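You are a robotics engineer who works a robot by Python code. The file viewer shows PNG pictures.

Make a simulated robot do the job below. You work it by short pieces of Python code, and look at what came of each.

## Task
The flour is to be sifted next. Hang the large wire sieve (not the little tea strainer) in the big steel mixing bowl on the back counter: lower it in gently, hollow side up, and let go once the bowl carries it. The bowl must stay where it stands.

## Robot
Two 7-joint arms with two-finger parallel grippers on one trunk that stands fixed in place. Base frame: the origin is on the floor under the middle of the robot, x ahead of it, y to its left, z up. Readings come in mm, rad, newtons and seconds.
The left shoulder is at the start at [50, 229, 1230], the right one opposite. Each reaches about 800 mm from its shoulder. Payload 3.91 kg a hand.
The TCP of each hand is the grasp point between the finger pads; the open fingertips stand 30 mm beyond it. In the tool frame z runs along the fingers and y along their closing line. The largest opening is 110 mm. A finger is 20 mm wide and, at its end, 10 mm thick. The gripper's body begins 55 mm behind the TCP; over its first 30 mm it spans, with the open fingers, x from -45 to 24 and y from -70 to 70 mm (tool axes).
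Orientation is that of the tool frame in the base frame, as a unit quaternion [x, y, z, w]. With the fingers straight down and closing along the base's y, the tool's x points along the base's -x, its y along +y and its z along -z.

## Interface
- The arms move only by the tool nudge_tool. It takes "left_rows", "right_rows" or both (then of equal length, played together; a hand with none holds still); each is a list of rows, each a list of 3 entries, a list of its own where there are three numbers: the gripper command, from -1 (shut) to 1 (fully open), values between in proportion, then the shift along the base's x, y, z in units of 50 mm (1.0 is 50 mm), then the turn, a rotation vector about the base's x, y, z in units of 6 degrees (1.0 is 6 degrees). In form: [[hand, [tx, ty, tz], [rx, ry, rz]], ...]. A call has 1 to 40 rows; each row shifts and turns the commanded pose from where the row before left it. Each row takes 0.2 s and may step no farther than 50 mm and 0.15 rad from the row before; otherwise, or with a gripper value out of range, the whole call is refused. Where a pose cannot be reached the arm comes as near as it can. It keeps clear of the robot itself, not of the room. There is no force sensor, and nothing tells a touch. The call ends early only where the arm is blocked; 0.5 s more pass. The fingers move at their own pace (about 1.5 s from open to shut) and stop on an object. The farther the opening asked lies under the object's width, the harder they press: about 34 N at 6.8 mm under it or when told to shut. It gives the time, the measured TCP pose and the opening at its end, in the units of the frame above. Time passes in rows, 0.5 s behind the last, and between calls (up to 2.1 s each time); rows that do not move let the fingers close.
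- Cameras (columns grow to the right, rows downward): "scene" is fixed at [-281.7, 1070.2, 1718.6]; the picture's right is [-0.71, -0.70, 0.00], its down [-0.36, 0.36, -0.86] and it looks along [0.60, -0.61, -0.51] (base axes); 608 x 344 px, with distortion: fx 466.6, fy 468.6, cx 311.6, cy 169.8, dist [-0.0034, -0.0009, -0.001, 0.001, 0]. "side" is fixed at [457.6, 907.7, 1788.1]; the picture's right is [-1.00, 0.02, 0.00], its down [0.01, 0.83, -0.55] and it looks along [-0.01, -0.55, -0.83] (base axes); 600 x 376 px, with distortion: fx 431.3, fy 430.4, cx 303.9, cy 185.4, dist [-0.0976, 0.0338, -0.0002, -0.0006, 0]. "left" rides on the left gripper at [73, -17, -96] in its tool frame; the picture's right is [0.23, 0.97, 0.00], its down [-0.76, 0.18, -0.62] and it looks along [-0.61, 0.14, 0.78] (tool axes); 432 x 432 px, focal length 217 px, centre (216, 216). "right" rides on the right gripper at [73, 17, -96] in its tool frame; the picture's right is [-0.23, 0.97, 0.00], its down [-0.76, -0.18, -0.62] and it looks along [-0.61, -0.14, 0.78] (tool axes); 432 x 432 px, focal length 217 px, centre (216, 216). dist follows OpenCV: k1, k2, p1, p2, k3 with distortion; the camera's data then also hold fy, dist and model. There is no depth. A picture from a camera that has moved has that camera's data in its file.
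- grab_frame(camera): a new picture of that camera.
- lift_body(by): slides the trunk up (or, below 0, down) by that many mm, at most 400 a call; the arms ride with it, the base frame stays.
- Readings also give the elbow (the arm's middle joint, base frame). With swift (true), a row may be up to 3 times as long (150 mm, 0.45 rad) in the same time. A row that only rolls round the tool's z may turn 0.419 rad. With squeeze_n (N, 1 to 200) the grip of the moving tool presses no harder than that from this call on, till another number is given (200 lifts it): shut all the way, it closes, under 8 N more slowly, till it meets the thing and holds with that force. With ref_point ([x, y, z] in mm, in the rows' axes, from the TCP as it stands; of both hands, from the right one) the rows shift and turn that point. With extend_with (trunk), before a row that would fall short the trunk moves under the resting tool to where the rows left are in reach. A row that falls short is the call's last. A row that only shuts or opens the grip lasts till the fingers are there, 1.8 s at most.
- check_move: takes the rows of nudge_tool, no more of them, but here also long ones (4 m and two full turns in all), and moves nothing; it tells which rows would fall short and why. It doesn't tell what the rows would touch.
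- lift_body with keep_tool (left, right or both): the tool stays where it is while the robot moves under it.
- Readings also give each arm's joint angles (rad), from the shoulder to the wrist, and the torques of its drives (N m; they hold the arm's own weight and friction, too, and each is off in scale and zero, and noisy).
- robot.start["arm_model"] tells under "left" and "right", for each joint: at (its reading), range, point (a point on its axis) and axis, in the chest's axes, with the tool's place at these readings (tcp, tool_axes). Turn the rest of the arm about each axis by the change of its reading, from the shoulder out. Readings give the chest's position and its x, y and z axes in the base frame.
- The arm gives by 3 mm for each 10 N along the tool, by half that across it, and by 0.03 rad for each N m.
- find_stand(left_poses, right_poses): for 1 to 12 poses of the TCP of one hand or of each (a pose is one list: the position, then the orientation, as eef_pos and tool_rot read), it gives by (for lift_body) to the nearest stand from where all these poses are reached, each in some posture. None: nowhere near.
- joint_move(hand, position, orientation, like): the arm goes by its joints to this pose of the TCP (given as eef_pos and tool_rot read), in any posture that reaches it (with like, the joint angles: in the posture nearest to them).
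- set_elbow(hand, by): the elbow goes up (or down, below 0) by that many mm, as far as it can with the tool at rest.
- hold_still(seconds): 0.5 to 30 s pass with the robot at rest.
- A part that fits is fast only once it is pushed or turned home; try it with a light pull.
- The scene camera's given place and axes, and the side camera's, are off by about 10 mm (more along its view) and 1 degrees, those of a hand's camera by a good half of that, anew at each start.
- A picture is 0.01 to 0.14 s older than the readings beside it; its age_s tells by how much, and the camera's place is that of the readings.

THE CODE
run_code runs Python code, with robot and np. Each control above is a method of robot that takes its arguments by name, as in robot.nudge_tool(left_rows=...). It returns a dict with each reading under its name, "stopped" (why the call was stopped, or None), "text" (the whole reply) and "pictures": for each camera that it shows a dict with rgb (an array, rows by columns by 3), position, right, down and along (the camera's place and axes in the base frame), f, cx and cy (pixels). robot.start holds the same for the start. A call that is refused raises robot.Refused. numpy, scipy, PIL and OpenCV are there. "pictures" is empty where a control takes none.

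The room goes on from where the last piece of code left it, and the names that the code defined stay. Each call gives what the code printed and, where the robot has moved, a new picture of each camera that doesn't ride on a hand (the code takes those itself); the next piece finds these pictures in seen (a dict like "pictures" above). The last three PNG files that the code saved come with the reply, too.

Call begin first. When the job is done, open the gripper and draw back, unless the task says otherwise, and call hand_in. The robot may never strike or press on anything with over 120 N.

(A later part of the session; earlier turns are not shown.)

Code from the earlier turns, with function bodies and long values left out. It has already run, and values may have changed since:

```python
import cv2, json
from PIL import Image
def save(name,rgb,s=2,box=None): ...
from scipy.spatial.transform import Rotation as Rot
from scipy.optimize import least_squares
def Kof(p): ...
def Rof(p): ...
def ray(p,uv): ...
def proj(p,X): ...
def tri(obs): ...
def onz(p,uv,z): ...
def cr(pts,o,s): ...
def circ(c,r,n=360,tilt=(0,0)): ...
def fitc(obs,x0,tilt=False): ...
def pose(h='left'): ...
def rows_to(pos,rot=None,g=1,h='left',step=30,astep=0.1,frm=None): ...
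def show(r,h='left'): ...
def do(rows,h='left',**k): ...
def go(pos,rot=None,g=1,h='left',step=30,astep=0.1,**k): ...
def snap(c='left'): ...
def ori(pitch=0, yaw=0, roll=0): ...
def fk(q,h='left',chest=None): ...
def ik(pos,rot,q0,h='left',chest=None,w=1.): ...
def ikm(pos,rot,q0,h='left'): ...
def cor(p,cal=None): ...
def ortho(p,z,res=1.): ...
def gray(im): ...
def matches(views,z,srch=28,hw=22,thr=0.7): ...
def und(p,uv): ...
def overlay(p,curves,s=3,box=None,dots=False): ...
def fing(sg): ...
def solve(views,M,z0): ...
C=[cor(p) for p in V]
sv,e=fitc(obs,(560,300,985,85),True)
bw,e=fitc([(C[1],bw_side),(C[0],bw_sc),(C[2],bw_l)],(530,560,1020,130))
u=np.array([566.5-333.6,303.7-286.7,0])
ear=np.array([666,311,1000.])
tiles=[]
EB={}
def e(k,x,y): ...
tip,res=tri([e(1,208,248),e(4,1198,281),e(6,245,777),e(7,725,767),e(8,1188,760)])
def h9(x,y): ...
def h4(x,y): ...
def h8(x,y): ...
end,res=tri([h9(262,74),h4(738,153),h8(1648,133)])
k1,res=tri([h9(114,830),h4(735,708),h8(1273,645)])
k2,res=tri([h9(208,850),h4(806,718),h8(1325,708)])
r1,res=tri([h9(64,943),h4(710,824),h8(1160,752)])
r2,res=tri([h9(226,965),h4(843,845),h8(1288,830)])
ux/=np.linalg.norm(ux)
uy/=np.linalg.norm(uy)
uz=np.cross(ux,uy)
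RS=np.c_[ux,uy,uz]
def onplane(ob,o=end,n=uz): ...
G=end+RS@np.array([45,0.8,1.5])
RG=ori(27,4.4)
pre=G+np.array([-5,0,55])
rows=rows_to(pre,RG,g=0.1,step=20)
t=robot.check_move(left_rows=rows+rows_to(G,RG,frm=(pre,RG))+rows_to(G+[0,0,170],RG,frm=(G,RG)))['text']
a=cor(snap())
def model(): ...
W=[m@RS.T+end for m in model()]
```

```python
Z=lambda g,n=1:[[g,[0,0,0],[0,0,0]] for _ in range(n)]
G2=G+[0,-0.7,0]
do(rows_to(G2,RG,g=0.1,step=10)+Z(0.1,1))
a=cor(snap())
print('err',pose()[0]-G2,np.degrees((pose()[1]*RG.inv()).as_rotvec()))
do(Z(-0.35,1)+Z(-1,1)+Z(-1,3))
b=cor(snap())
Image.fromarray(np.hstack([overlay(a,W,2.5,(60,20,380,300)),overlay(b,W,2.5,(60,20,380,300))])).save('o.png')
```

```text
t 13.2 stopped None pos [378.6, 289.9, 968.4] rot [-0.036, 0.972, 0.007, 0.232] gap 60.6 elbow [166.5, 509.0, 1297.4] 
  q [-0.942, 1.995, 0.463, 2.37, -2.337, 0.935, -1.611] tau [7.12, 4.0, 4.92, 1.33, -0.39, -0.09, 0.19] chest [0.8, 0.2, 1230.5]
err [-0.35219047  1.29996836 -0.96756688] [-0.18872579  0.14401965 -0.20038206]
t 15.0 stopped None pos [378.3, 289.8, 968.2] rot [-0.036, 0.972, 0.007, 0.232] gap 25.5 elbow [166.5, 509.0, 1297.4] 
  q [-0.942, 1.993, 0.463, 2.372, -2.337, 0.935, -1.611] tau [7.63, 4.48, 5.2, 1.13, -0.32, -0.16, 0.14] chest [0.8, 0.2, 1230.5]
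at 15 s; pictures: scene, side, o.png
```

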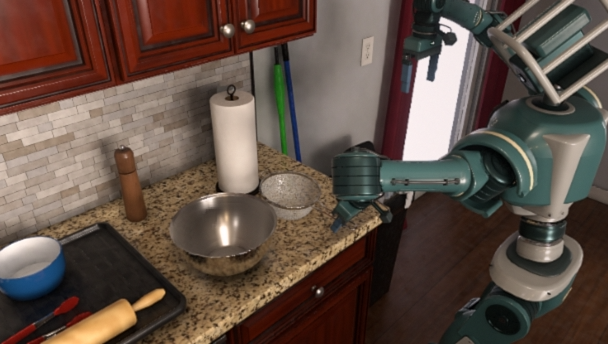

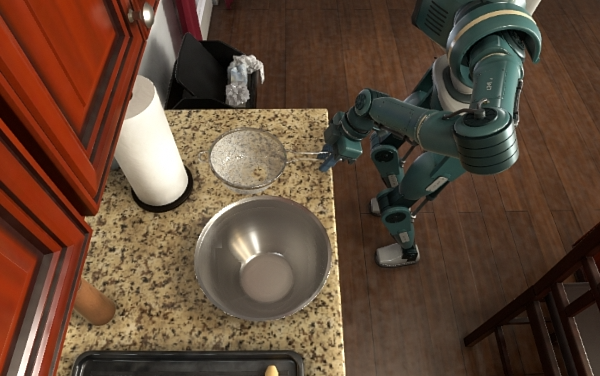

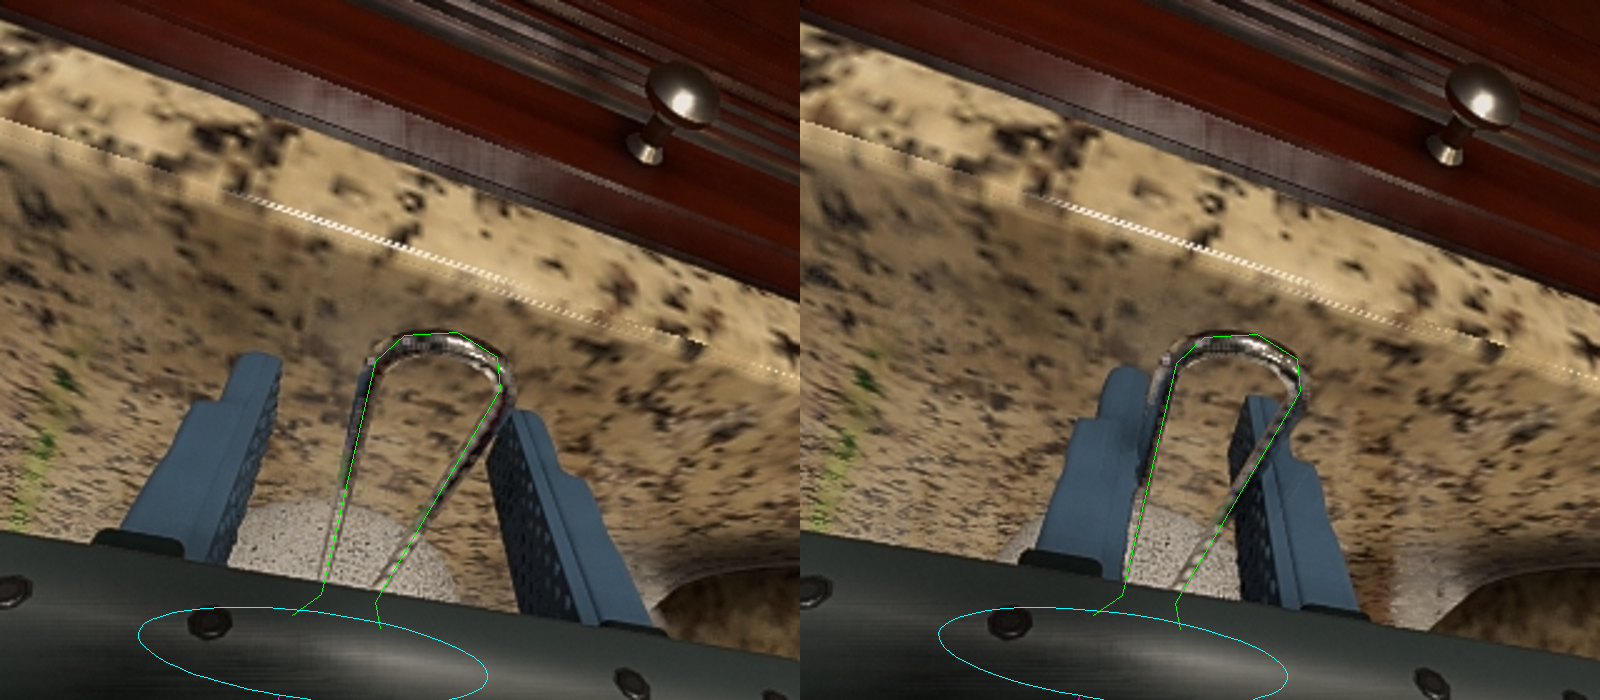

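```python
pg,Rg=pose()
TS_R=Rg.inv()*Rot.from_matrix(RS); TS_p=Rg.inv().apply(end-pg)   # sieve frame in tool frame
def sieve_pose():
    p,R=pose(); return p+R.apply(TS_p),R*TS_R
def Wnow():
    o,R=sieve_pose(); return [R.apply(m)+o for m in model()]
def views(name='o.png',extra=[],boxs=(170,90,380,330),boxc=(150,100,400,300),dots=False):
    s=cor(snap('side')); c=cor(snap('scene'))
    w=Wnow()+extra
    A=overlay(s,w,4,boxs,dots);B=overlay(c,w,4,boxc,dots)
    H=max(A.shape[0],B.shape[0]); pad=lambda x:np.pad(x,((0,H-x.shape[0]),(0,0),(0,0)))
    Image.fromarray(np.hstack([pad(A),pad(B)])).save(name); return s,c
do(rows_to(pg+[0,0,25],None,g=-1,step=4)+Z(-1,3))
s,c=views()
b=cor(snap()); Image.fromarray(overlay(b,Wnow(),2.5,(60,20,380,300))).save('o2.png')
```

```text
t 17.1 stopped None pos [379.3, 290.3, 993.3] rot [-0.036, 0.973, 0.007, 0.23] gap 25.5 elbow [155.7, 511.7, 1305.2] 
  q [-0.831, 1.97, 0.449, 2.396, -2.222, 0.967, -1.691] tau [7.48, 5.86, 5.87, 0.56, -0.59, -0.25, 0.14] chest [0.9, 0.2, 1230.5]
at 17 s; pictures: scene, side, o.png, o2.png
```

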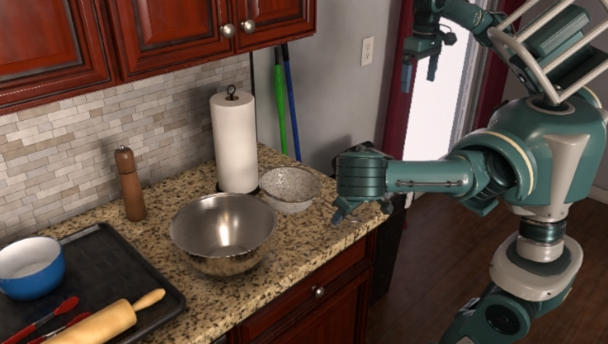

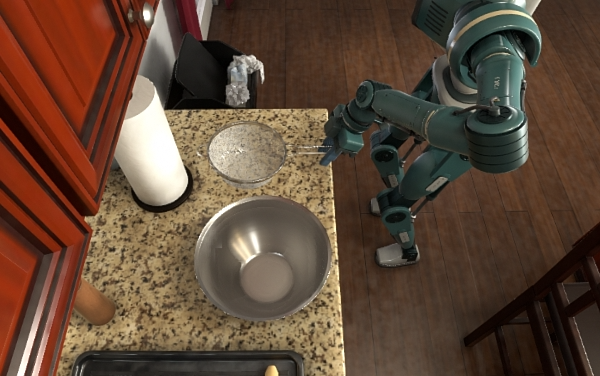

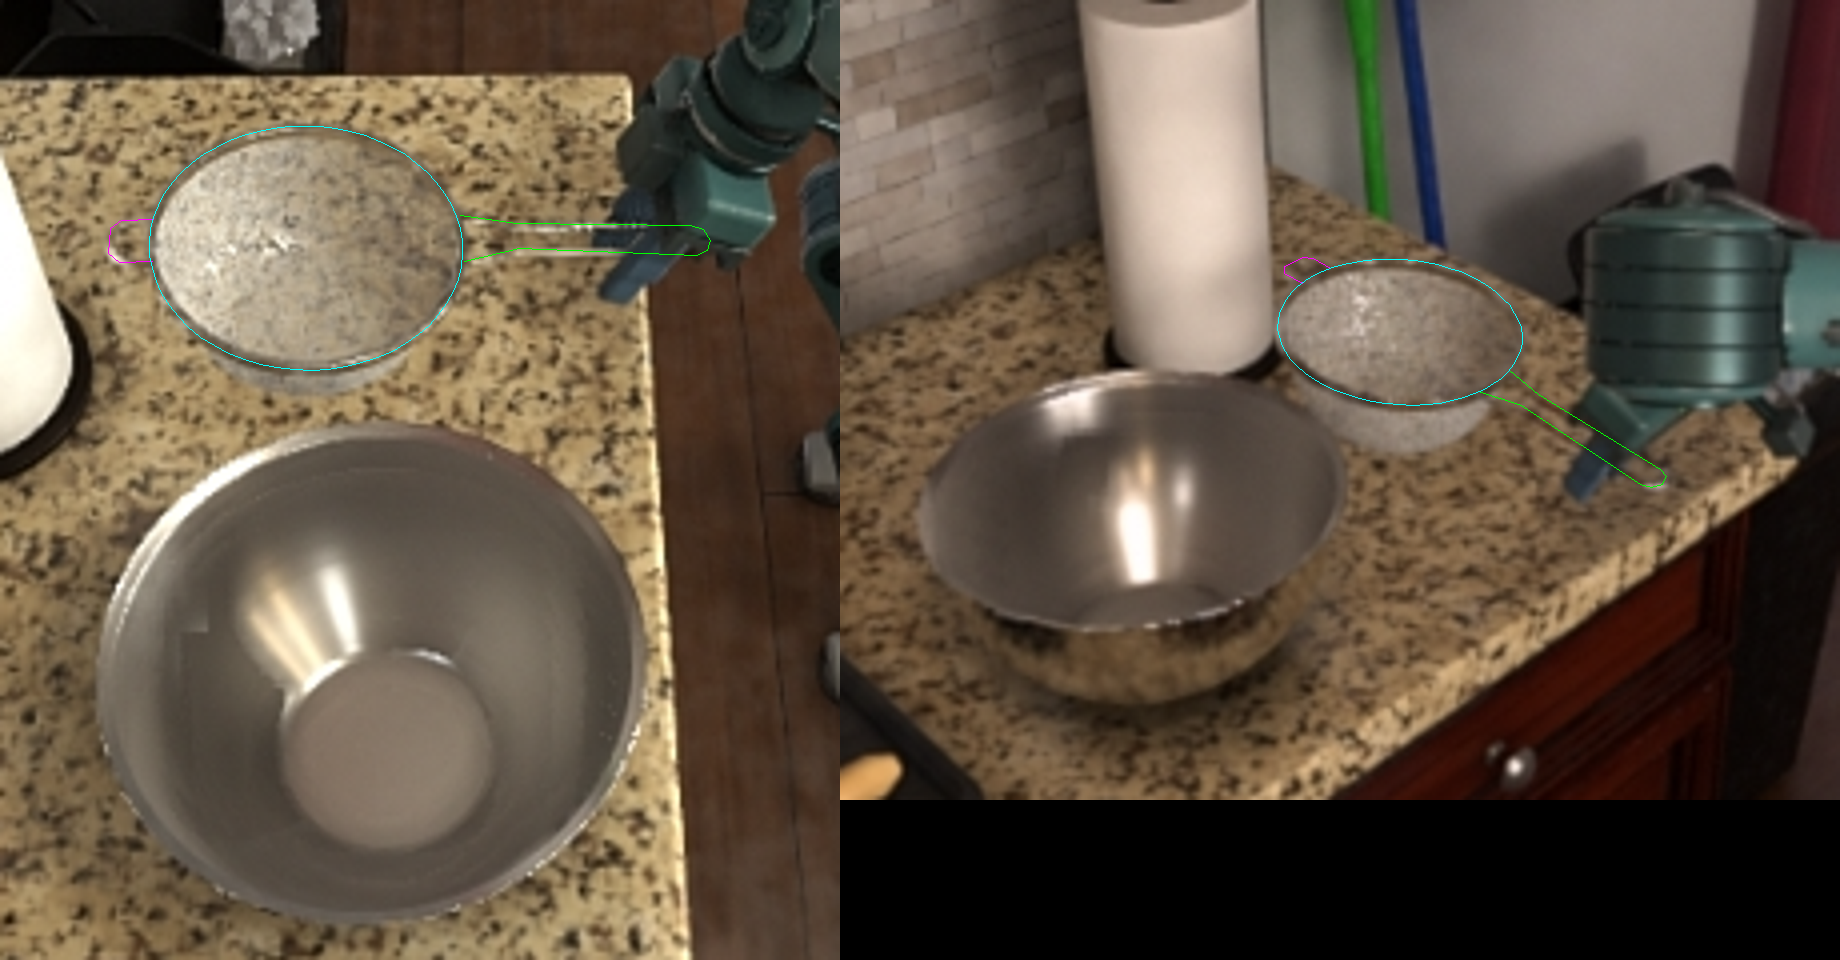

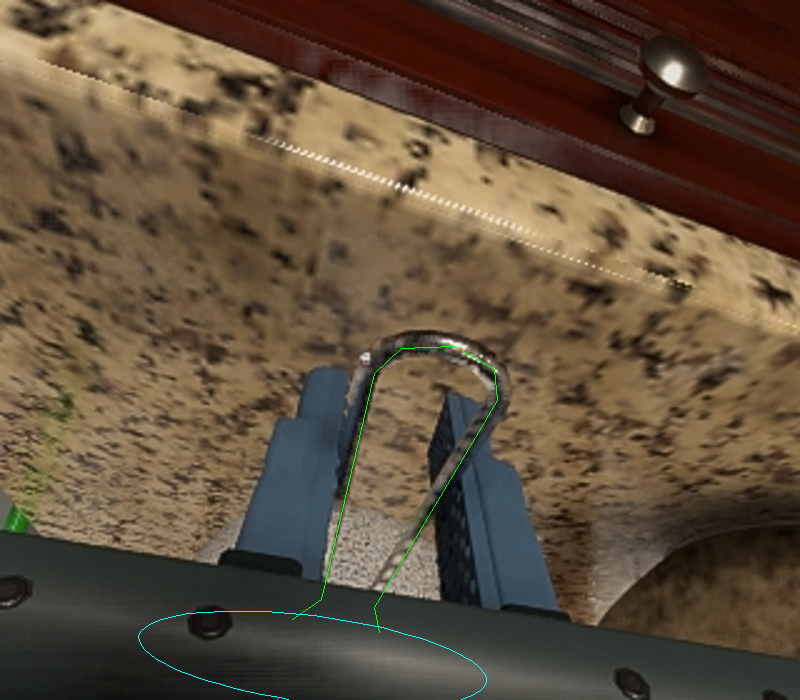

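```python
def tool_for(o,Rs):
    R=Rs*TS_R.inv(); return o-R.apply(TS_p),R
BC=bw[:3].copy()
def target(yaw,far,dz,pitch=0,lat=0):
    Rs=Rot.from_euler('z',yaw,degrees=True)*Rot.from_euler('y',-pitch,degrees=True)
    u=np.array([np.cos(np.radians(yaw)),np.sin(np.radians(yaw)),0]); v=np.array([-u[1],u[0],0])
    o=BC+u*(far-322)+v*lat+[0,0,dz]
    return tool_for(o,Rs)
_,R1=tool_for(np.zeros(3),Rot.from_euler('z',6,degrees=True))
p1=np.array([380,292,1155.])
p2,R2=target(28,116,118); p3,R3=target(28,116,0)
print(p2,p3)
rows=rows_to(p1,R1,g=-1,step=12)
print(robot.check_move(left_rows=rows+rows_to(p2,R2,g=-1,frm=(p1,R1))+rows_to(p3,R3,g=-1,frm=(p2,R2)))['text'])
do(rows+Z(-1,2))
s,c=views(boxs=(170,60,380,330),boxc=(150,80,400,300))
```

```text
[ 376.83712816  494.25020706 1153.74794823] [ 376.83712816  494.25020706 1035.74794823]
every row is in reach
t 20.4 stopped None pos [378.7, 289.8, 1157.2] rot [-0.049, 0.982, 0.008, 0.181] gap 25.5 elbow [112.5, 506.1, 1353.9] 
  q [-0.335, 1.997, 0.599, 2.295, -1.436, 1.281, -2.082] tau [7.3, 7.92, 6.27, -2.38, -0.5, -0.43, 0.18] chest [1.0, 0.3, 1230.5]
at 20 s; pictures: scene, side, o.png
```

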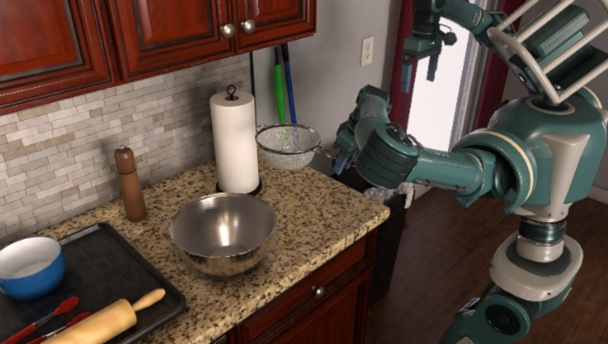

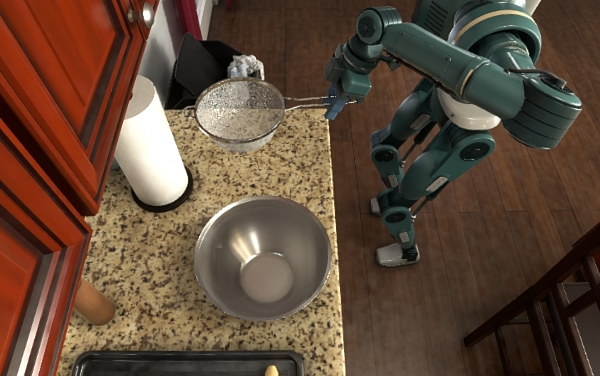

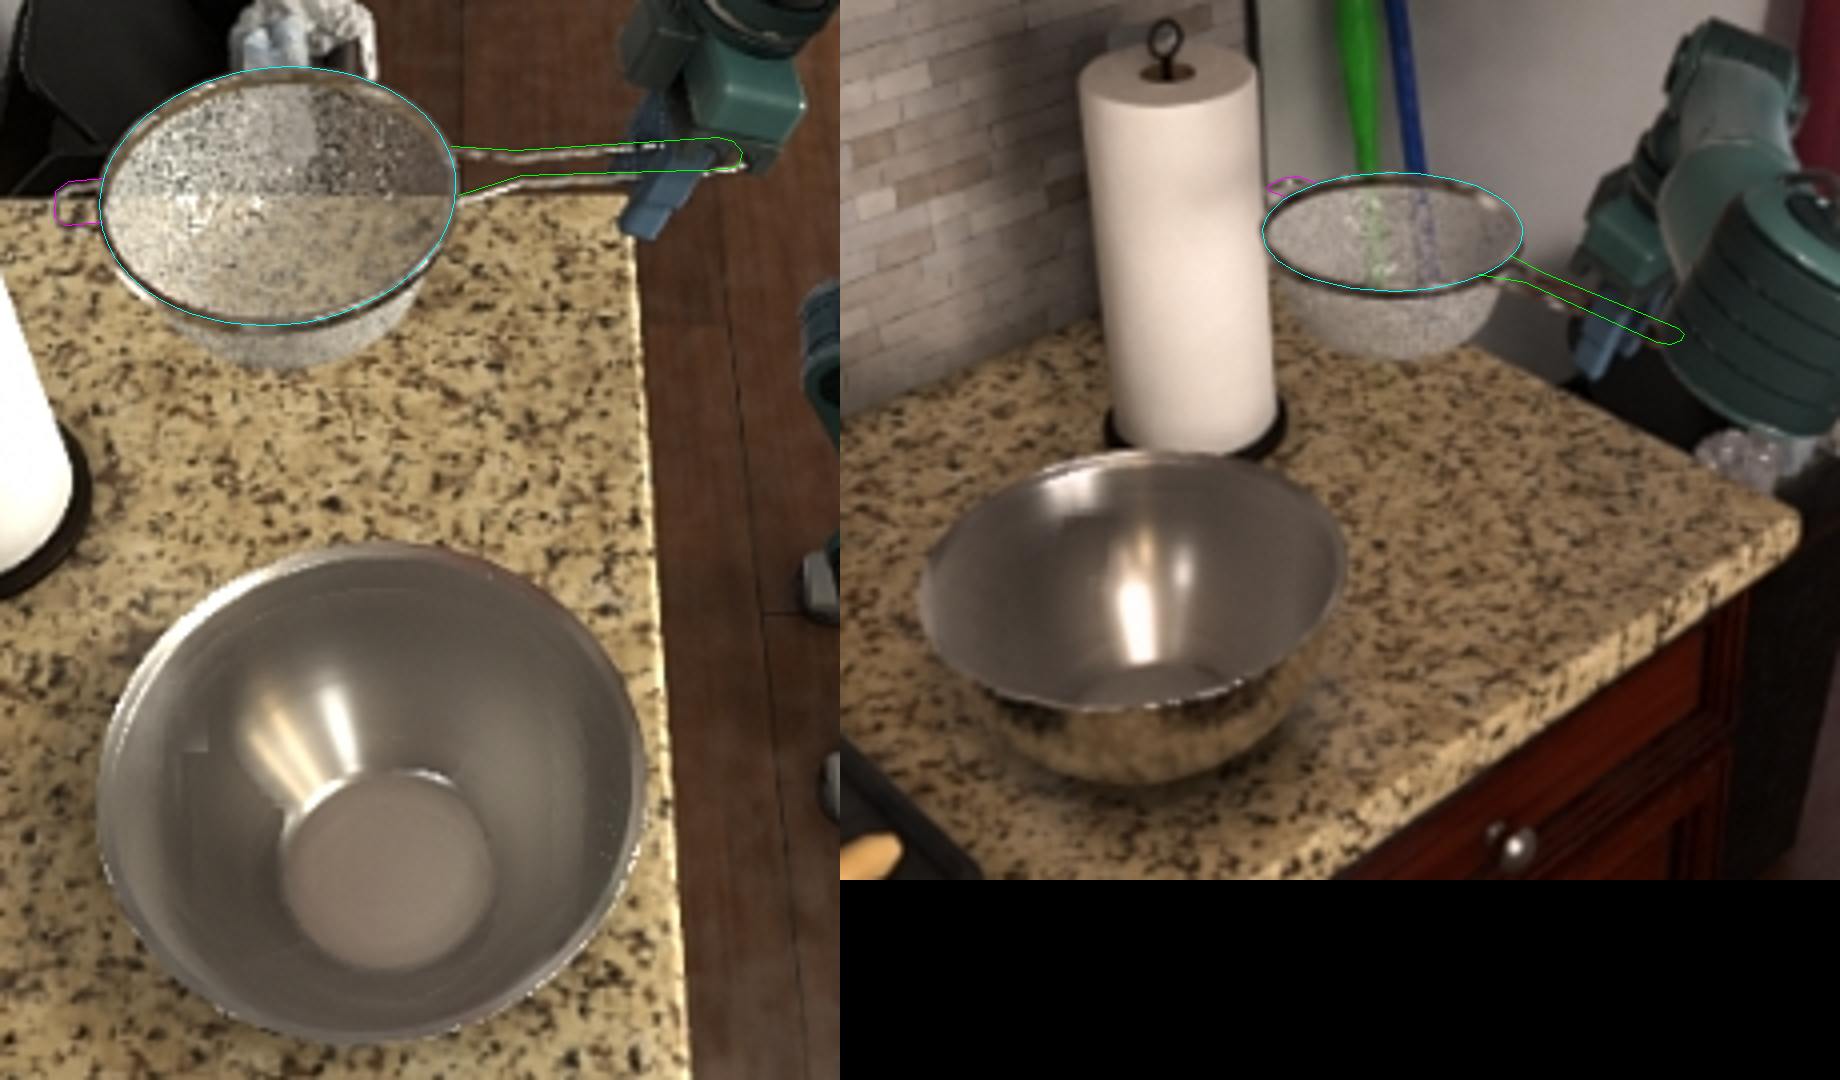

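```python
p2,R2=target(28,112,120)
do(rows_to(p2,R2,g=-1,step=11,astep=0.03)+Z(-1,2))
BR=[np.vstack([circ(BC,129,72),circ(BC,129,72)[:1]])]
s,c=views(extra=BR,boxs=(170,130,380,330),boxc=(150,120,400,300))
# observer pose for the right hand
for pr,Rr in [([490,270,1150],ori(15,85)),([520,330,1140],ori(15,80)),([520,360,1120],ori(25,75))]:
    print(robot.check_move(right_rows=rows_to(pr,Rr,h='right',step=40,astep=.12))['text'])
```

```text
t 24.7 stopped None pos [372.4, 494.0, 1155.1] rot [-0.239, 0.955, 0.043, 0.171] gap 25.5 elbow [60.4, 536.9, 1188.3] 
  q [-0.11, 1.403, 0.585, 1.979, -1.812, 1.822, -2.395] tau [5.78, 12.86, 6.65, 1.09, -0.39, -0.6, 0.18] chest [0.9, 0.3, 1231.0]
right hand would fall short: row 10, 11, 12, 13 (row 10: joint 2 at its end (1 is at the shoulder); short by 4.0 mm and 0.017 rad; no clear posture reaches the last pose from here; it does with the tool turned by [0.524, -0.052, 0.0] rad about the base axes; with extend_with the robot looks for a place from which the rows are in reach)
right hand would fall short: row 7, 8, 9, 10, 11, 12 (row 7: joint 2 at its end (1 is at the shoulder); short by 8.0 mm and 0.035 rad; no clear posture reaches the last pose from here; with extend_with the robot looks for a place from which the rows are in reach)
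right hand would fall short: row 8, 9, 10, 11, 12 (row 8: joint 2 at its end (1 is at the shoulder); short by 32.0 mm and 0.105 rad; no clear posture reaches the last pose from here; with extend_with the robot looks for a place from which the rows are in reach)
at 25 s; pictures: scene, side, o.png
```

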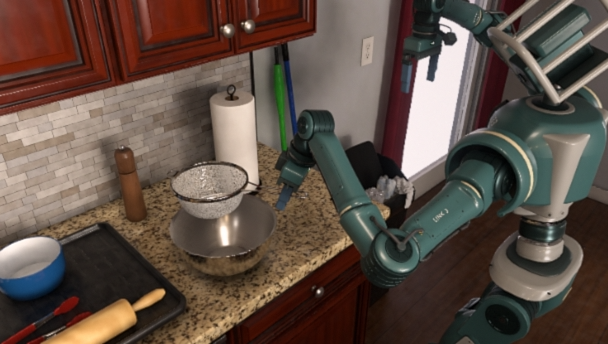

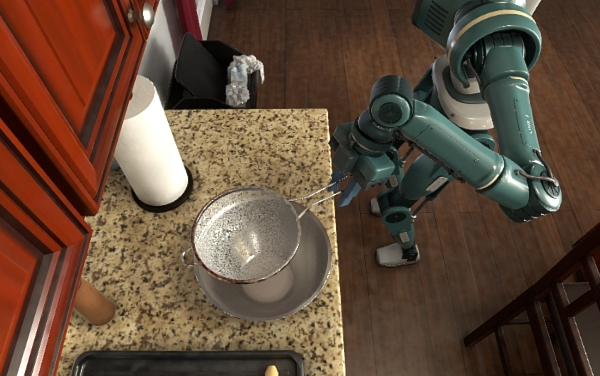

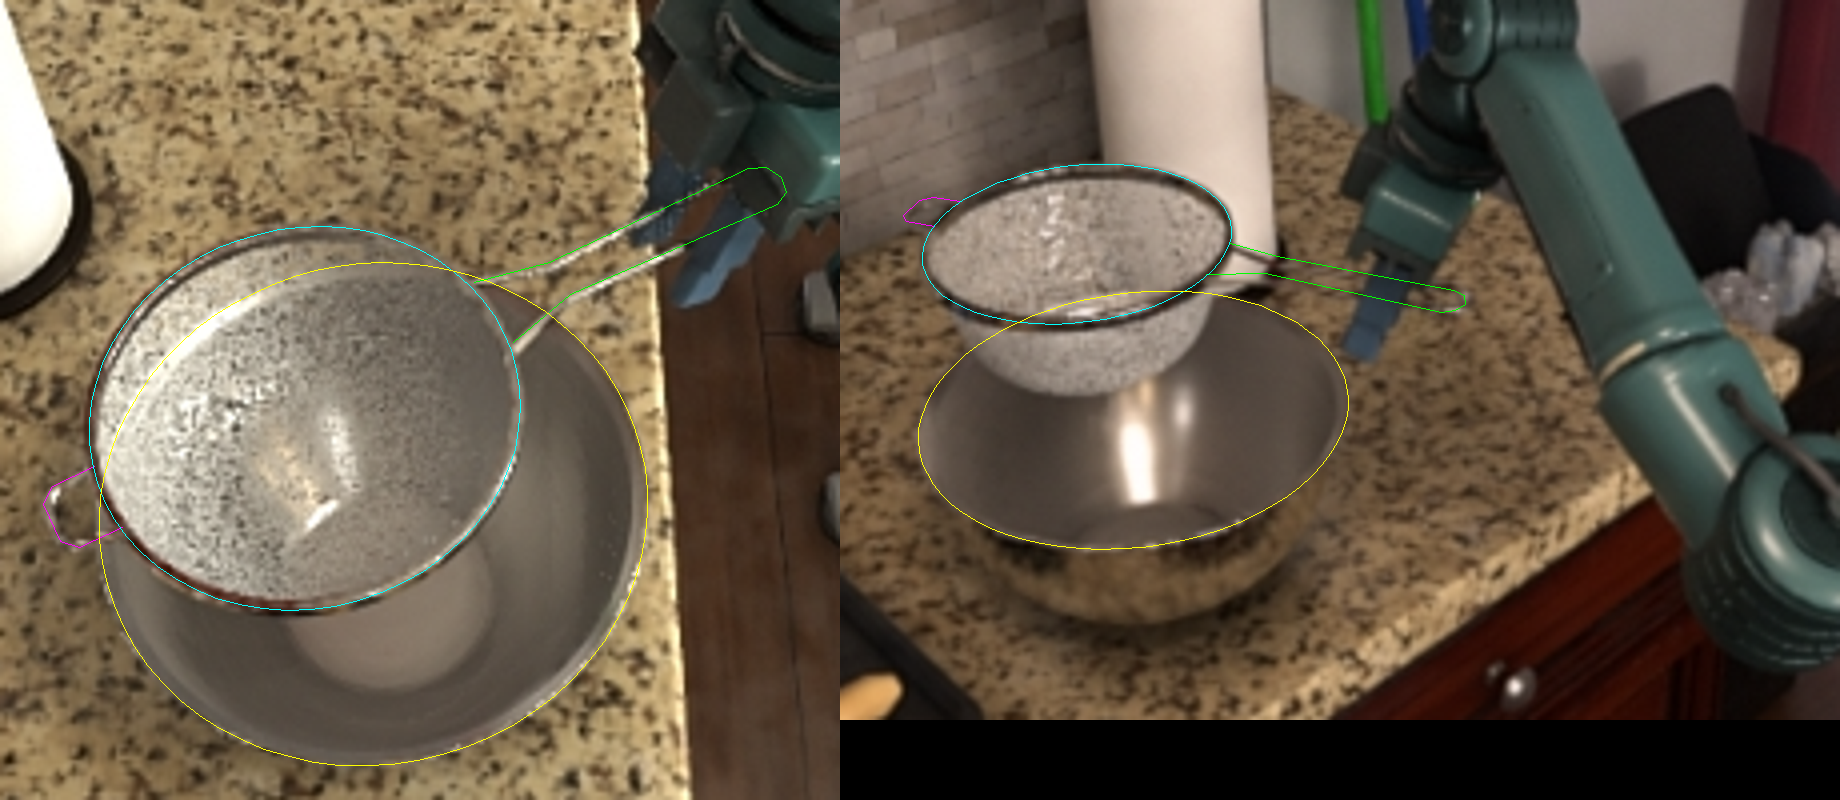

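```python
p3,R3=target(28,112,24)
do(rows_to(p3,R3,g=-1,step=7)+Z(-1,3))
s,c=views(extra=BR,boxs=(170,170,380,330),boxc=(150,150,350,300))
l=cor(snap())
Image.fromarray(np.hstack([overlay(s,[],6,(180,180,350,330)),overlay(c,[],6,(160,160,310,310))])).save('o2.png')
Image.fromarray(overlay(l,Wnow()+BR,3,(0,60,432,320))).save('o3.png')
```

```text
t 28.2 stopped None pos [375.9, 491.9, 1058.9] rot [-0.239, 0.955, 0.041, 0.174] gap 25.5 elbow [43.1, 523.6, 1128.6] 
  q [-0.241, 1.204, 0.524, 2.039, -2.032, 1.689, -2.428] tau [6.01, 12.08, 7.01, 2.16, -0.35, -0.59, 0.14] chest [0.9, 0.3, 1231.0]
at 28 s; pictures: scene, side, o.png, o2.png, o3.png
```

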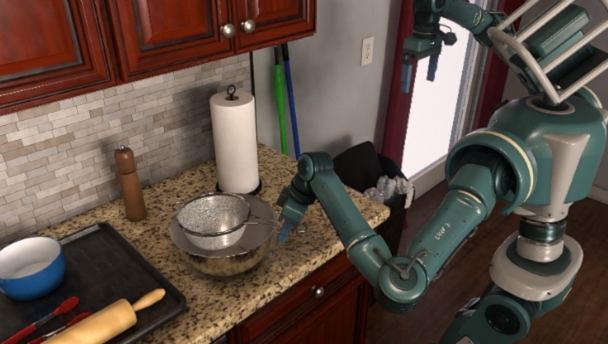

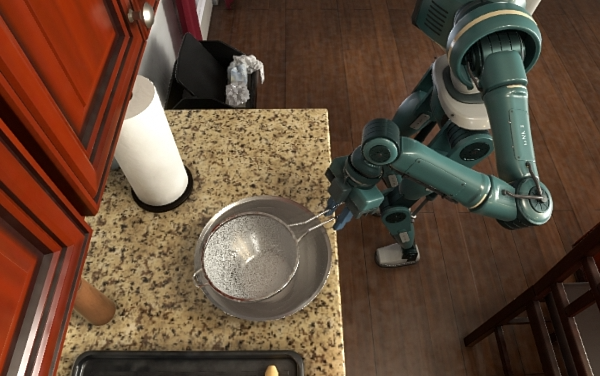

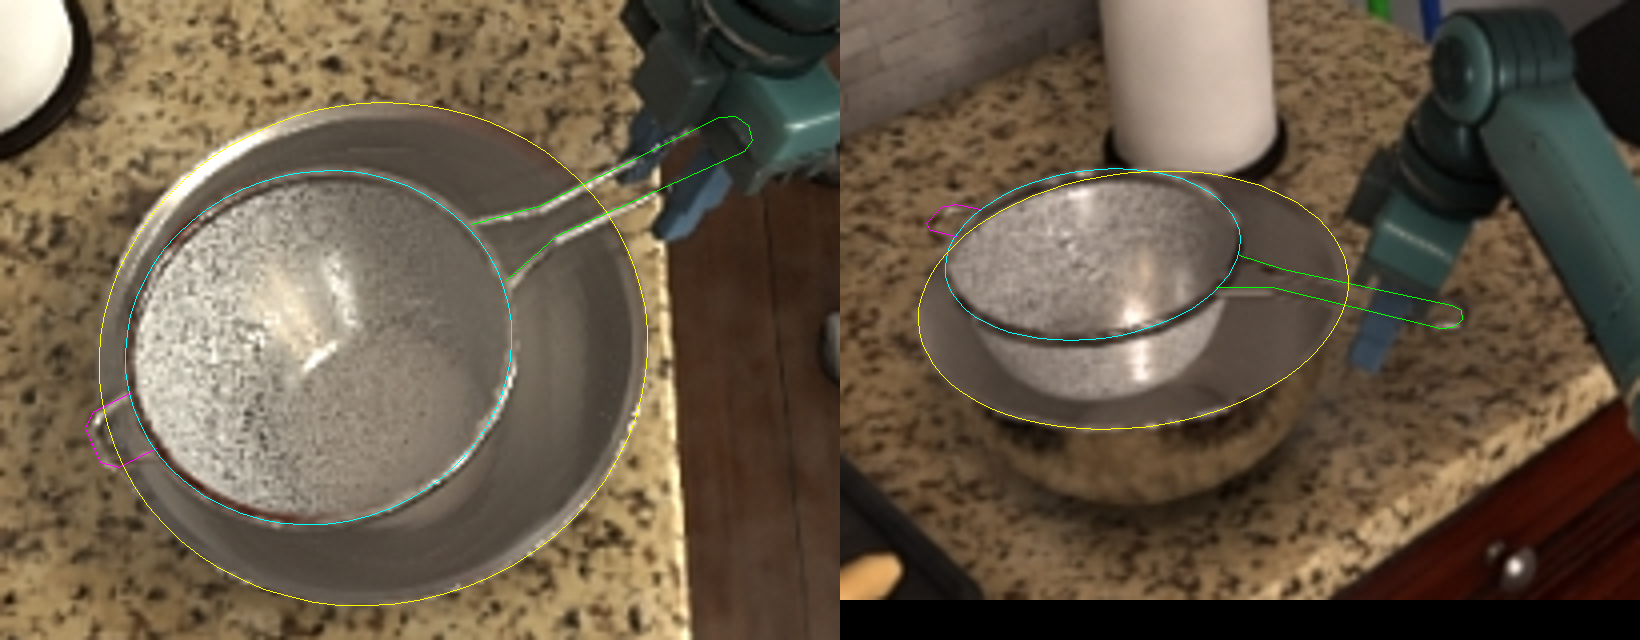

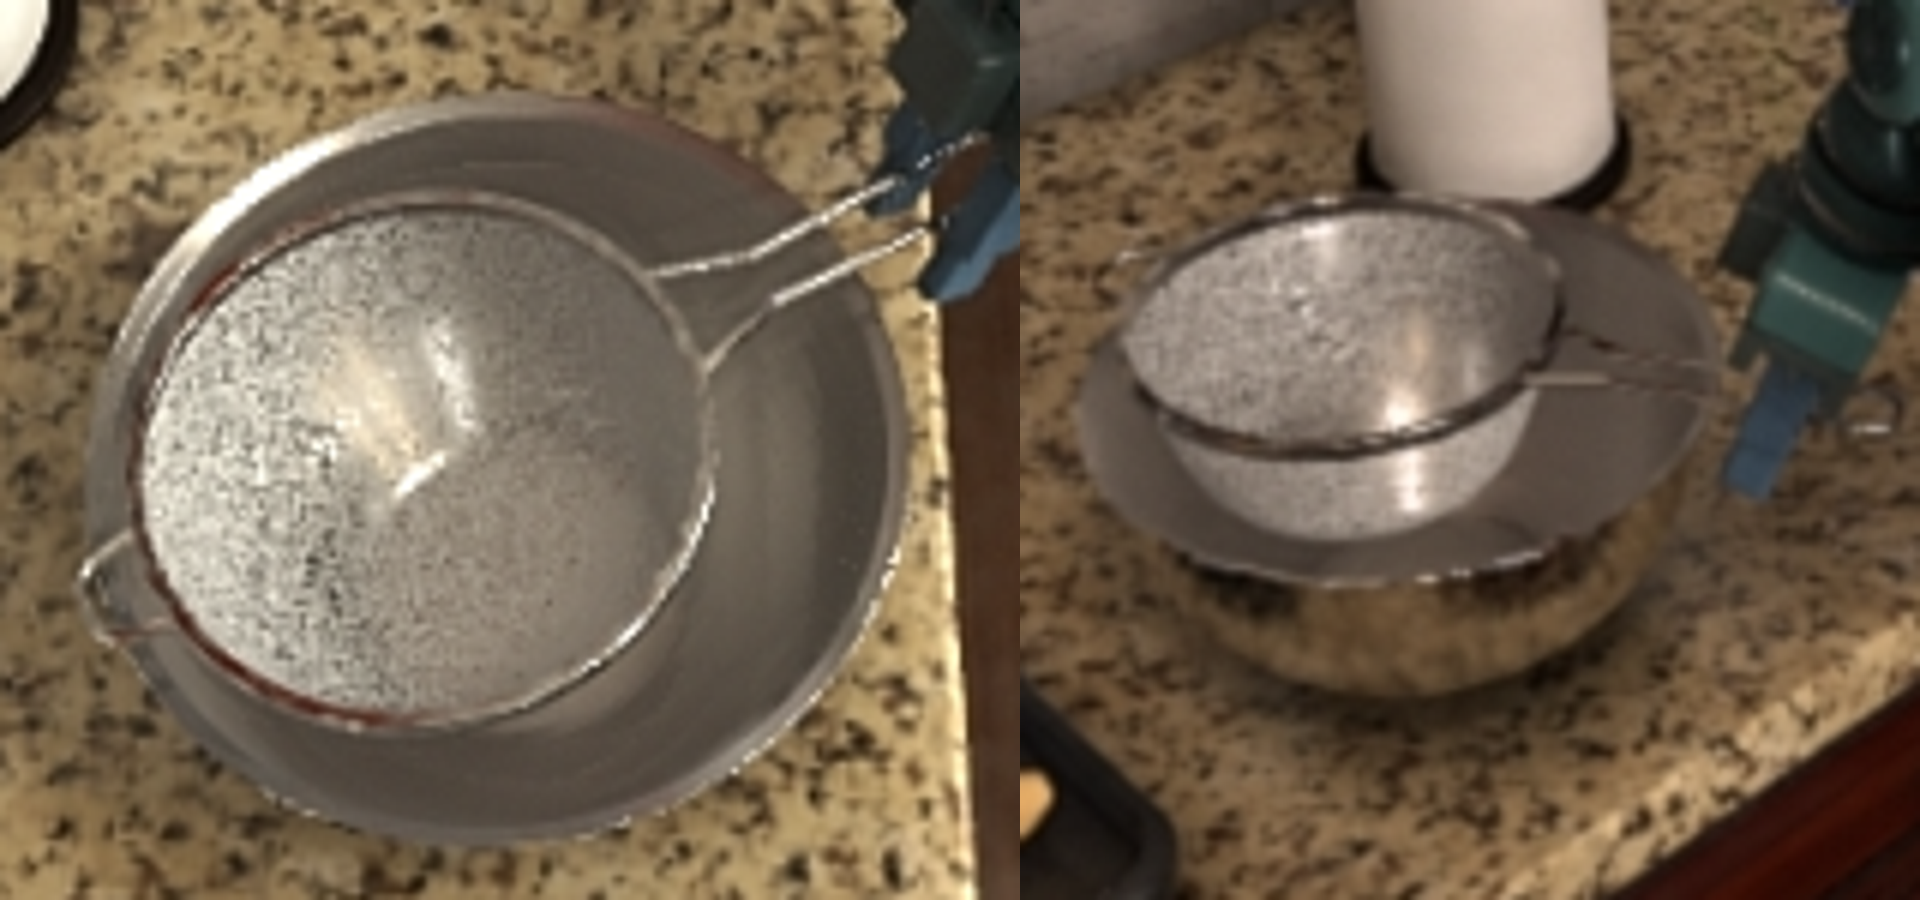

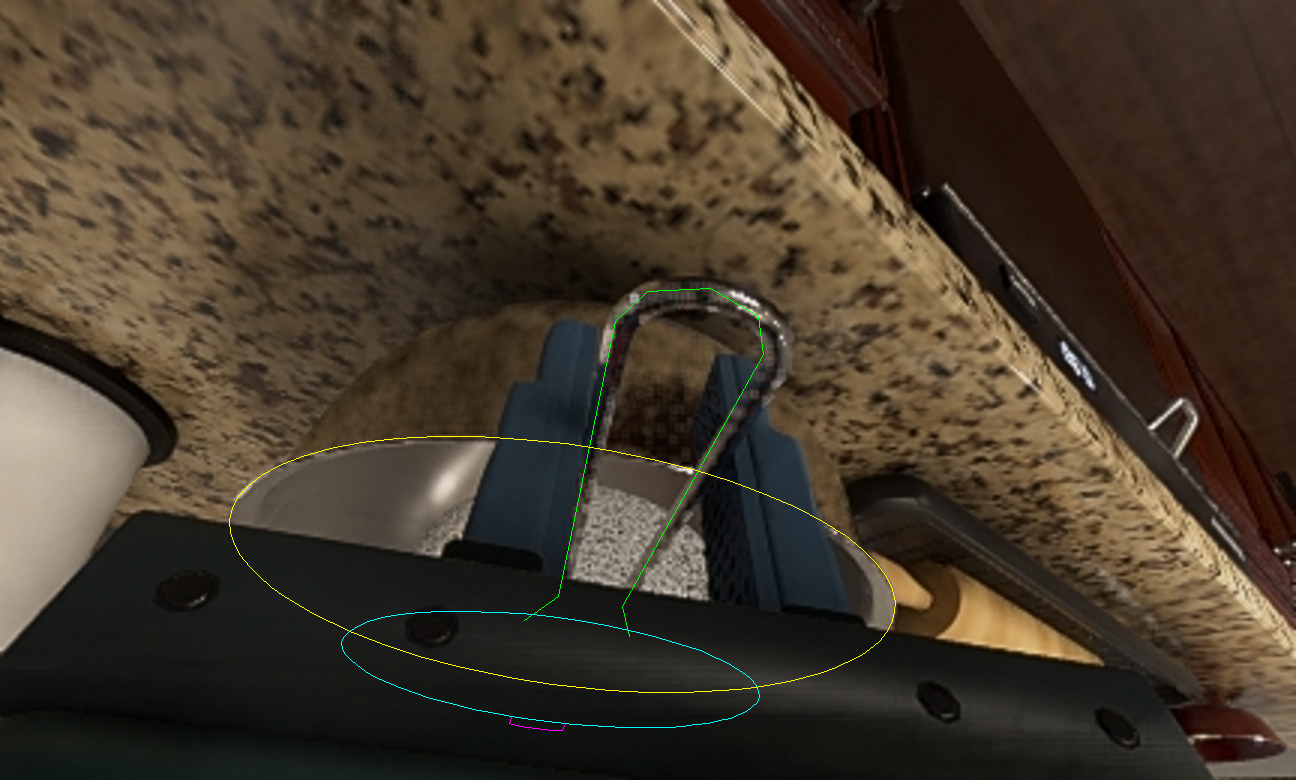

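```python
ss=cr([(133,480),(150,385),(205,295),(300,228),(430,195),(560,215),(650,275),(700,365),(710,490),(660,600),(560,685),(400,725),(270,700),(170,605)],(180,180),6)
cc=cr([(x-1020,y) for x,y in [(1127,345),(1170,267),(1270,212),(1380,200),(1480,215),(1545,260),(1558,310),(1525,380),(1430,433),(1310,450),(1200,430),(1140,388)]],(160,160),6)
f,e_=fitc([(s,ss),(c,cc)],(540,580,1055,86),True); print('sieve rim now',f,e_)
o,R=sieve_pose(); print('model',R.apply([234,.8,-.7])+o,R.apply([344,0,0])+o,R.as_euler('ZYX',degrees=True))
bs=cr([(85,480),(115,335),(200,215),(340,125),(520,92),(680,125),(810,215),(890,350),(908,470),(880,610),(780,740),(620,828),(470,845),(300,812),(170,720)],(180,180),6)
bc=cr([(x-1020,y) for x,y in [(1080,420),(1095,360),(1600,218),(1690,290),(1722,365),(1690,450),(1600,525),(1480,572),(1350,584),(1220,565),(1120,505)]],(160,160),6)
ll=cr([(232,515),(270,468),(350,442),(470,436),(620,453),(690,469),(835,530),(880,565),(895,605)],(0,60),3)
print('bowl fixed',fitc([(s,bs),(c,bc)],(520,569,1035,129)))
print('bowl all',fitc([(s,bs),(c,bc),(l,ll)],(520,569,1035,129)))
bi=cr([(105,480),(215,235),(520,112),(790,228),(888,450),(862,600),(765,722),(470,825)],(180,180),6)
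print('inner lip r',[round(np.linalg.norm((onz(s,uv,1034)-BC)[:2]),1) for uv in bi])
u=np.array([np.cos(np.radians(28)),np.sin(np.radians(28)),0]); v=np.array([-u[1],u[0],0])
for n,pp in [('tip',(92,605)),('root',(652,274)),('root',(706,372)),('kink',(750,256)),('kink',(778,302))]:
    X=onz(s,cr([pp],(180,180),6)[0],f[2]); print(n,((X-BC)@u).round(1),((X-BC)@v).round(1))
print('centre',((f[:3]-BC)@u).round(1),((f[:3]-BC)@v).round(1))
print('root',tri([(s,cr([(706,372)],(180,180),6)[0]),(c,cr([(1527-1020,380)],(160,160),6)[0])]))
print('kink',tri([(s,cr([(778,302)],(180,180),6)[0]),(c,cr([(1605-1020,380)],(160,160),6)[0])]))
print('kink',tri([(s,cr([(750,256)],(180,180),6)[0]),(c,cr([(1618-1020,348)],(160,160),6)[0])]))
```

```text
sieve rim now [5.418960e+02 5.797750e+02 1.056917e+03 8.818800e+01 1.200000e-02
 1.000000e-02] 1.18
model [ 543.36380888  581.11037616 1058.51434408] [ 640.67192068  632.40371854 1059.63434688] [28.21092396 -0.21817282 -0.08220974]
bowl fixed (array([ 521.525,  567.893, 1033.823,  129.598]), np.float64(1.19))
bowl all (array([ 521.005,  568.727, 1035.006,  129.39 ]), np.float64(1.15))
inner lip r [np.float64(124.1), np.float64(122.9), np.float64(122.4), np.float64(120.3), np.float64(121.8), np.float64(123.8), np.float64(122.5), np.float64(121.8)]
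tip 132.6 -0.6
root -64.6 -19.0
root -63.0 19.4
kink -95.0 -9.7
kink -94.6 8.9
centre 24.1 -0.6
root (array([ 455.3,  556.4, 1058.4]), [[0.1, -0.4], [-0.3, 0.2]])
kink (array([ 432.7,  534.3, 1059.8]), [[-0.0, 0.2], [0.1, -0.1]])
kink (array([ 441.3,  520.1, 1063.5]), [[-0.1, 0.3], [0.2, -0.2]])
at 28 s; pictures: none, as the robot has not moved
```

```python
p,R=pose()
Rt=Rot.from_rotvec(-v*np.radians(0.3))*R
do(rows_to(p+5.5*u+[0,0,-16],Rt,g=-1,step=2.5)+Z(-1,3))
def state():
    s=cor(snap('side')); c=cor(snap('scene')); l=cor(snap('left')); return dict(s=s,c=c,l=l,p=pose()[0])
def pic(st,name='o.png'):
    Image.fromarray(np.hstack([overlay(st['s'],[],6,(180,180,350,330)),overlay(st['c'],[],6,(160,160,310,310))])).save(name)
H=[state()]; pic(H[-1])
Image.fromarray(overlay(H[-1]['l'],[],4,(60,120,320,290))).save('o3.png')
```

```text
t 30.3 stopped None pos [379.8, 494.2, 1042.7] rot [-0.239, 0.955, 0.041, 0.174] gap 25.5 elbow [39.0, 522.3, 1127.4] 
  q [-0.251, 1.196, 0.487, 2.016, -2.059, 1.641, -2.436] tau [5.45, 11.2, 7.2, 2.55, -0.44, -0.68, 0.1] chest [0.9, 0.3, 1231.0]
at 30 s; pictures: scene, side, o.png, o3.png
```

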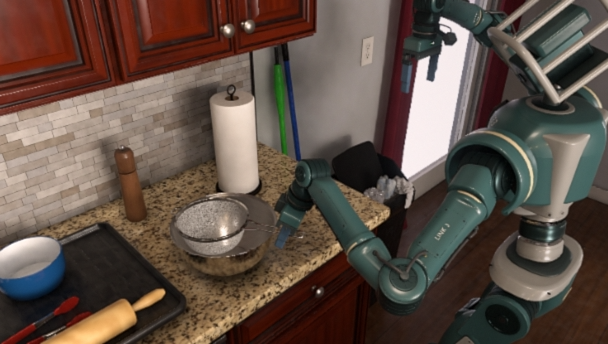

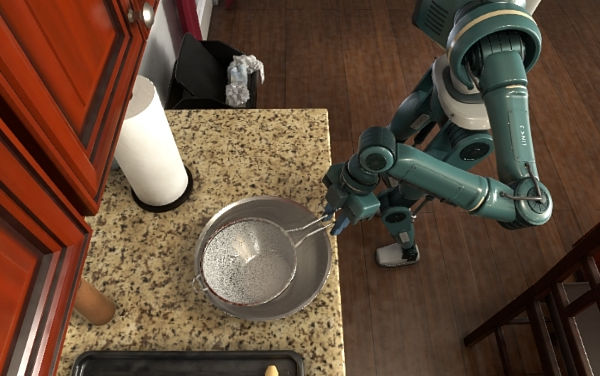

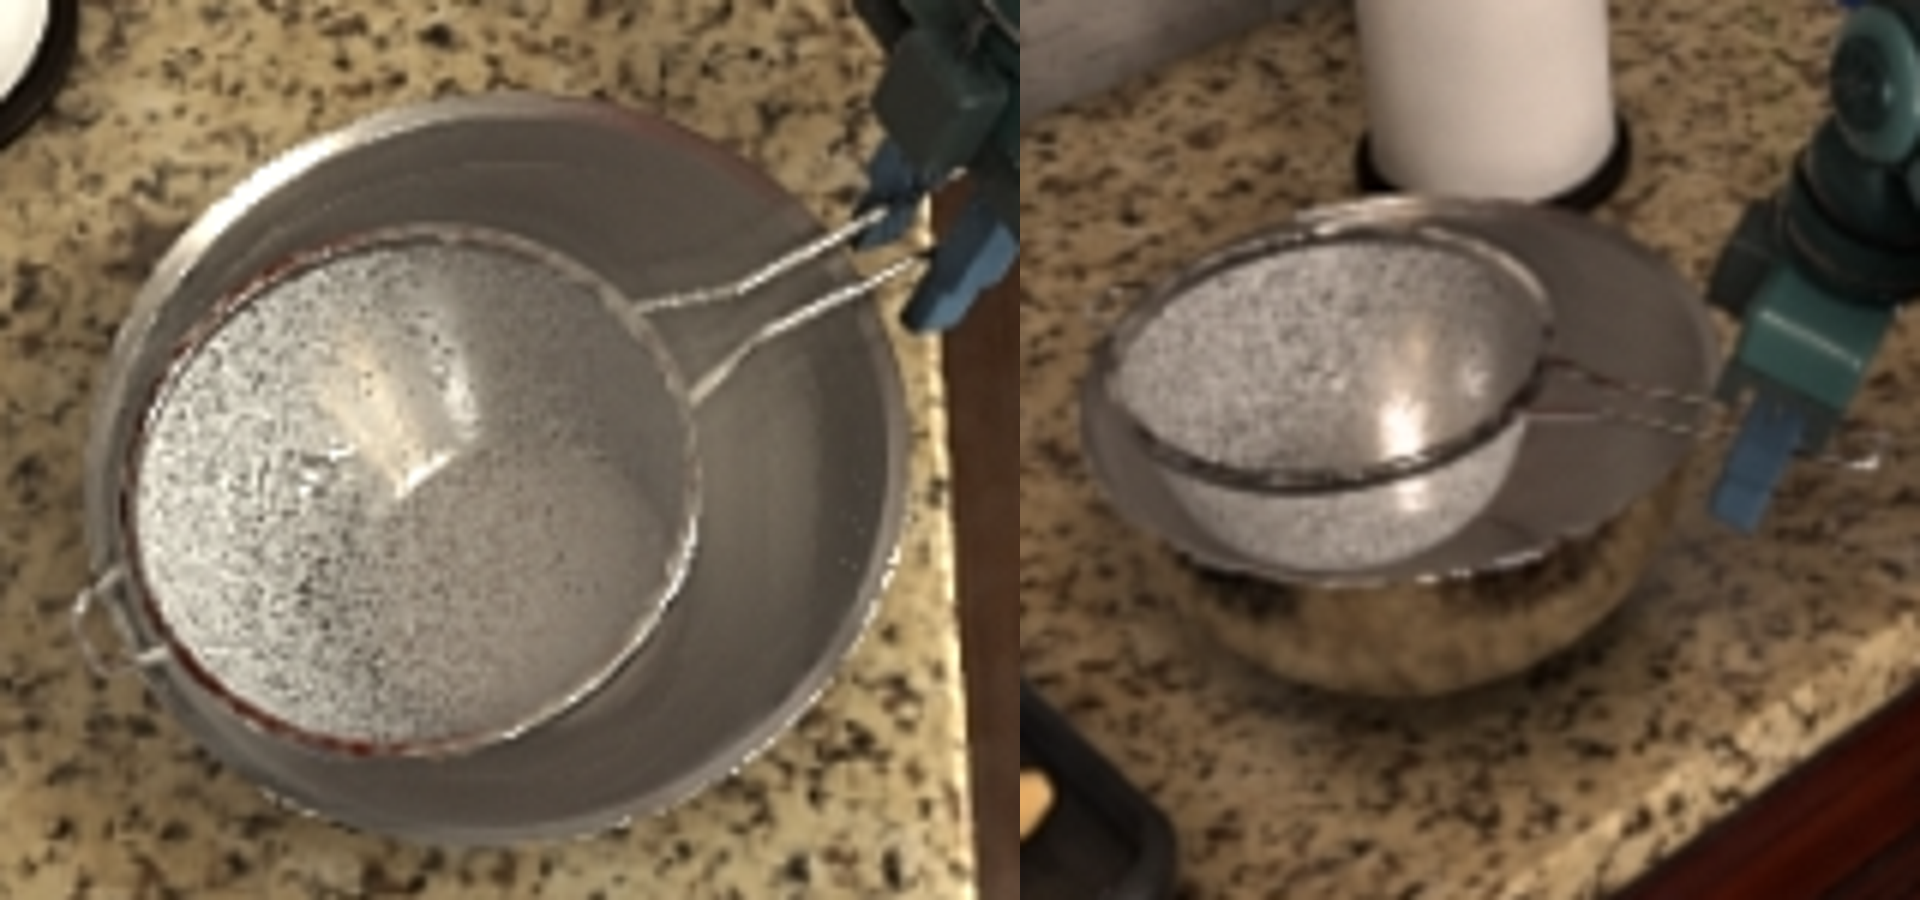

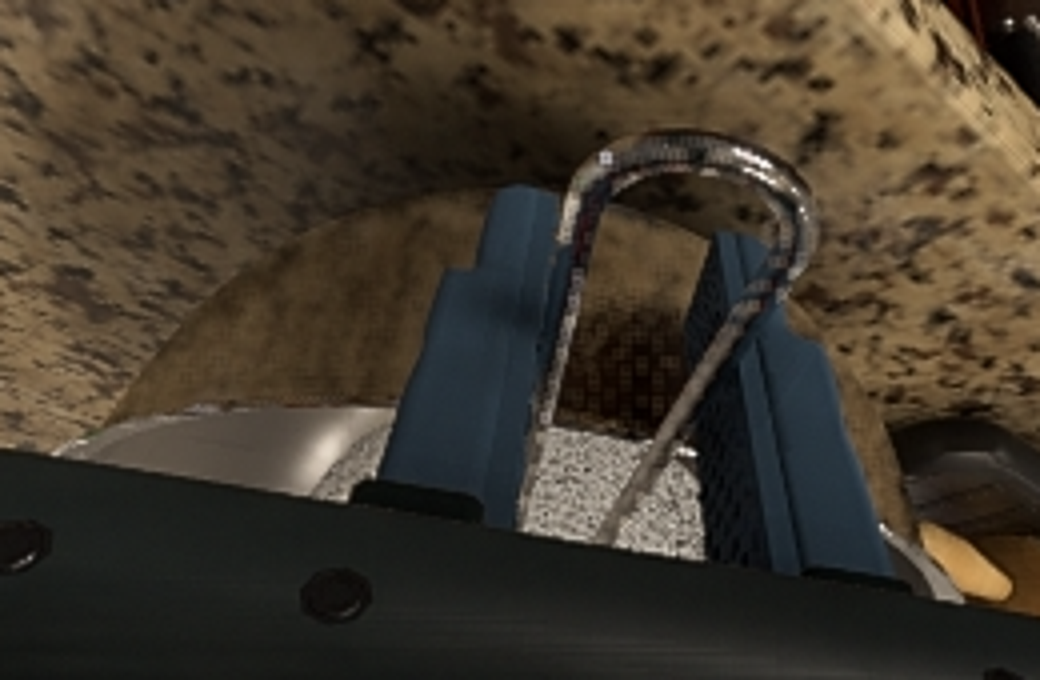

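```python
def shift(a,b,box):
    g=lambda p:cv2.GaussianBlur(cv2.cvtColor(p['rgb'],cv2.COLOR_RGB2GRAY).astype('f4'),(0,0),0.8)
    A=g(a);B=g(b); x0,y0,x1,y1=box
    yy,xx=np.mgrid[y0:y1,x0:x1].astype('f4')
    from scipy.ndimage import map_coordinates
    f=lambda t:(map_coordinates(B,[yy+t[1],xx+t[0]],order=3)-A[y0:y1,x0:x1]*t[2]).ravel()
    return least_squares(f,[0.01,0.01,1.],diff_step=None,x_scale=[1,1,.1],jac=lambda t:np.array([(f(t+d)-f(t-d))/.1 for d in np.eye(3)*.05]).T).x[:2].round(2)
BOX={'side rim by hook':('s',(206,284,228,304)),'side rim by handle':('s',(266,214,288,234)),'side handle':('s',(300,222,314,238)),'side bowl':('s',(205,200,240,222)),
     'scene rim front':('c',(195,232,225,246)),'scene bowl':('c',(200,252,250,262)),'left handle end':('l',(195,148,270,185))}
def track(a,b):
    print('dz',(b['p']-a['p']).round(1),{k:shift(a[c],b[c],bx).tolist() for k,(c,bx) in BOX.items()})
def down(d):
    do([[-1,[0,0,-d/100],[0,0,0]]]*2+Z(-1,2)); H.append(state()); track(H[-2],H[-1])
down(2); down(2)
pic(H[-1])
```

```text
t 31.2 stopped None pos [380.0, 494.8, 1040.9] rot [-0.239, 0.955, 0.041, 0.174] gap 25.5 elbow [39.1, 518.9, 1125.5] 
  q [-0.251, 1.196, 0.48, 2.018, -2.063, 1.635, -2.433] tau [6.2, 11.95, 7.18, 2.35, -0.33, -0.56, 0.12] chest [0.9, 0.3, 1231.0]
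dz [ 0.2  0.6 -1.8] {'side rim by hook': [-0.16, -0.04], 'side rim by handle': [0.37, 0.1], 'side handle': [-0.72, 0.4], 'side bowl': [-0.0, -0.0], 'scene rim front': [0.03, 0.47], 'scene bowl': [-0.02, 0.11], 'left handle end': [0.05, 0.18]}
t 32.1 stopped None pos [380.2, 495.8, 1038.5] rot [-0.239, 0.955, 0.041, 0.174] gap 25.5 elbow [41.7, 519.0, 1123.3] 
  q [-0.255, 1.192, 0.48, 2.018, -2.066, 1.632, -2.435] tau [5.71, 11.58, 7.03, 2.48, -0.34, -0.55, 0.14] chest [0.9, 0.3, 1231.0]
dz [ 0.2  1.  -2.4] {'side rim by hook': [0.18, 0.31], 'side rim by handle': [0.65, 0.55], 'side handle': [1.51, -0.35], 'side bowl': [-0.03, 0.03], 'scene rim front': [0.27, 0.61], 'scene bowl': [-0.05, 0.15], 'left handle end': [0.0, 0.13]}
at 32 s; pictures: scene, side, o.png
```

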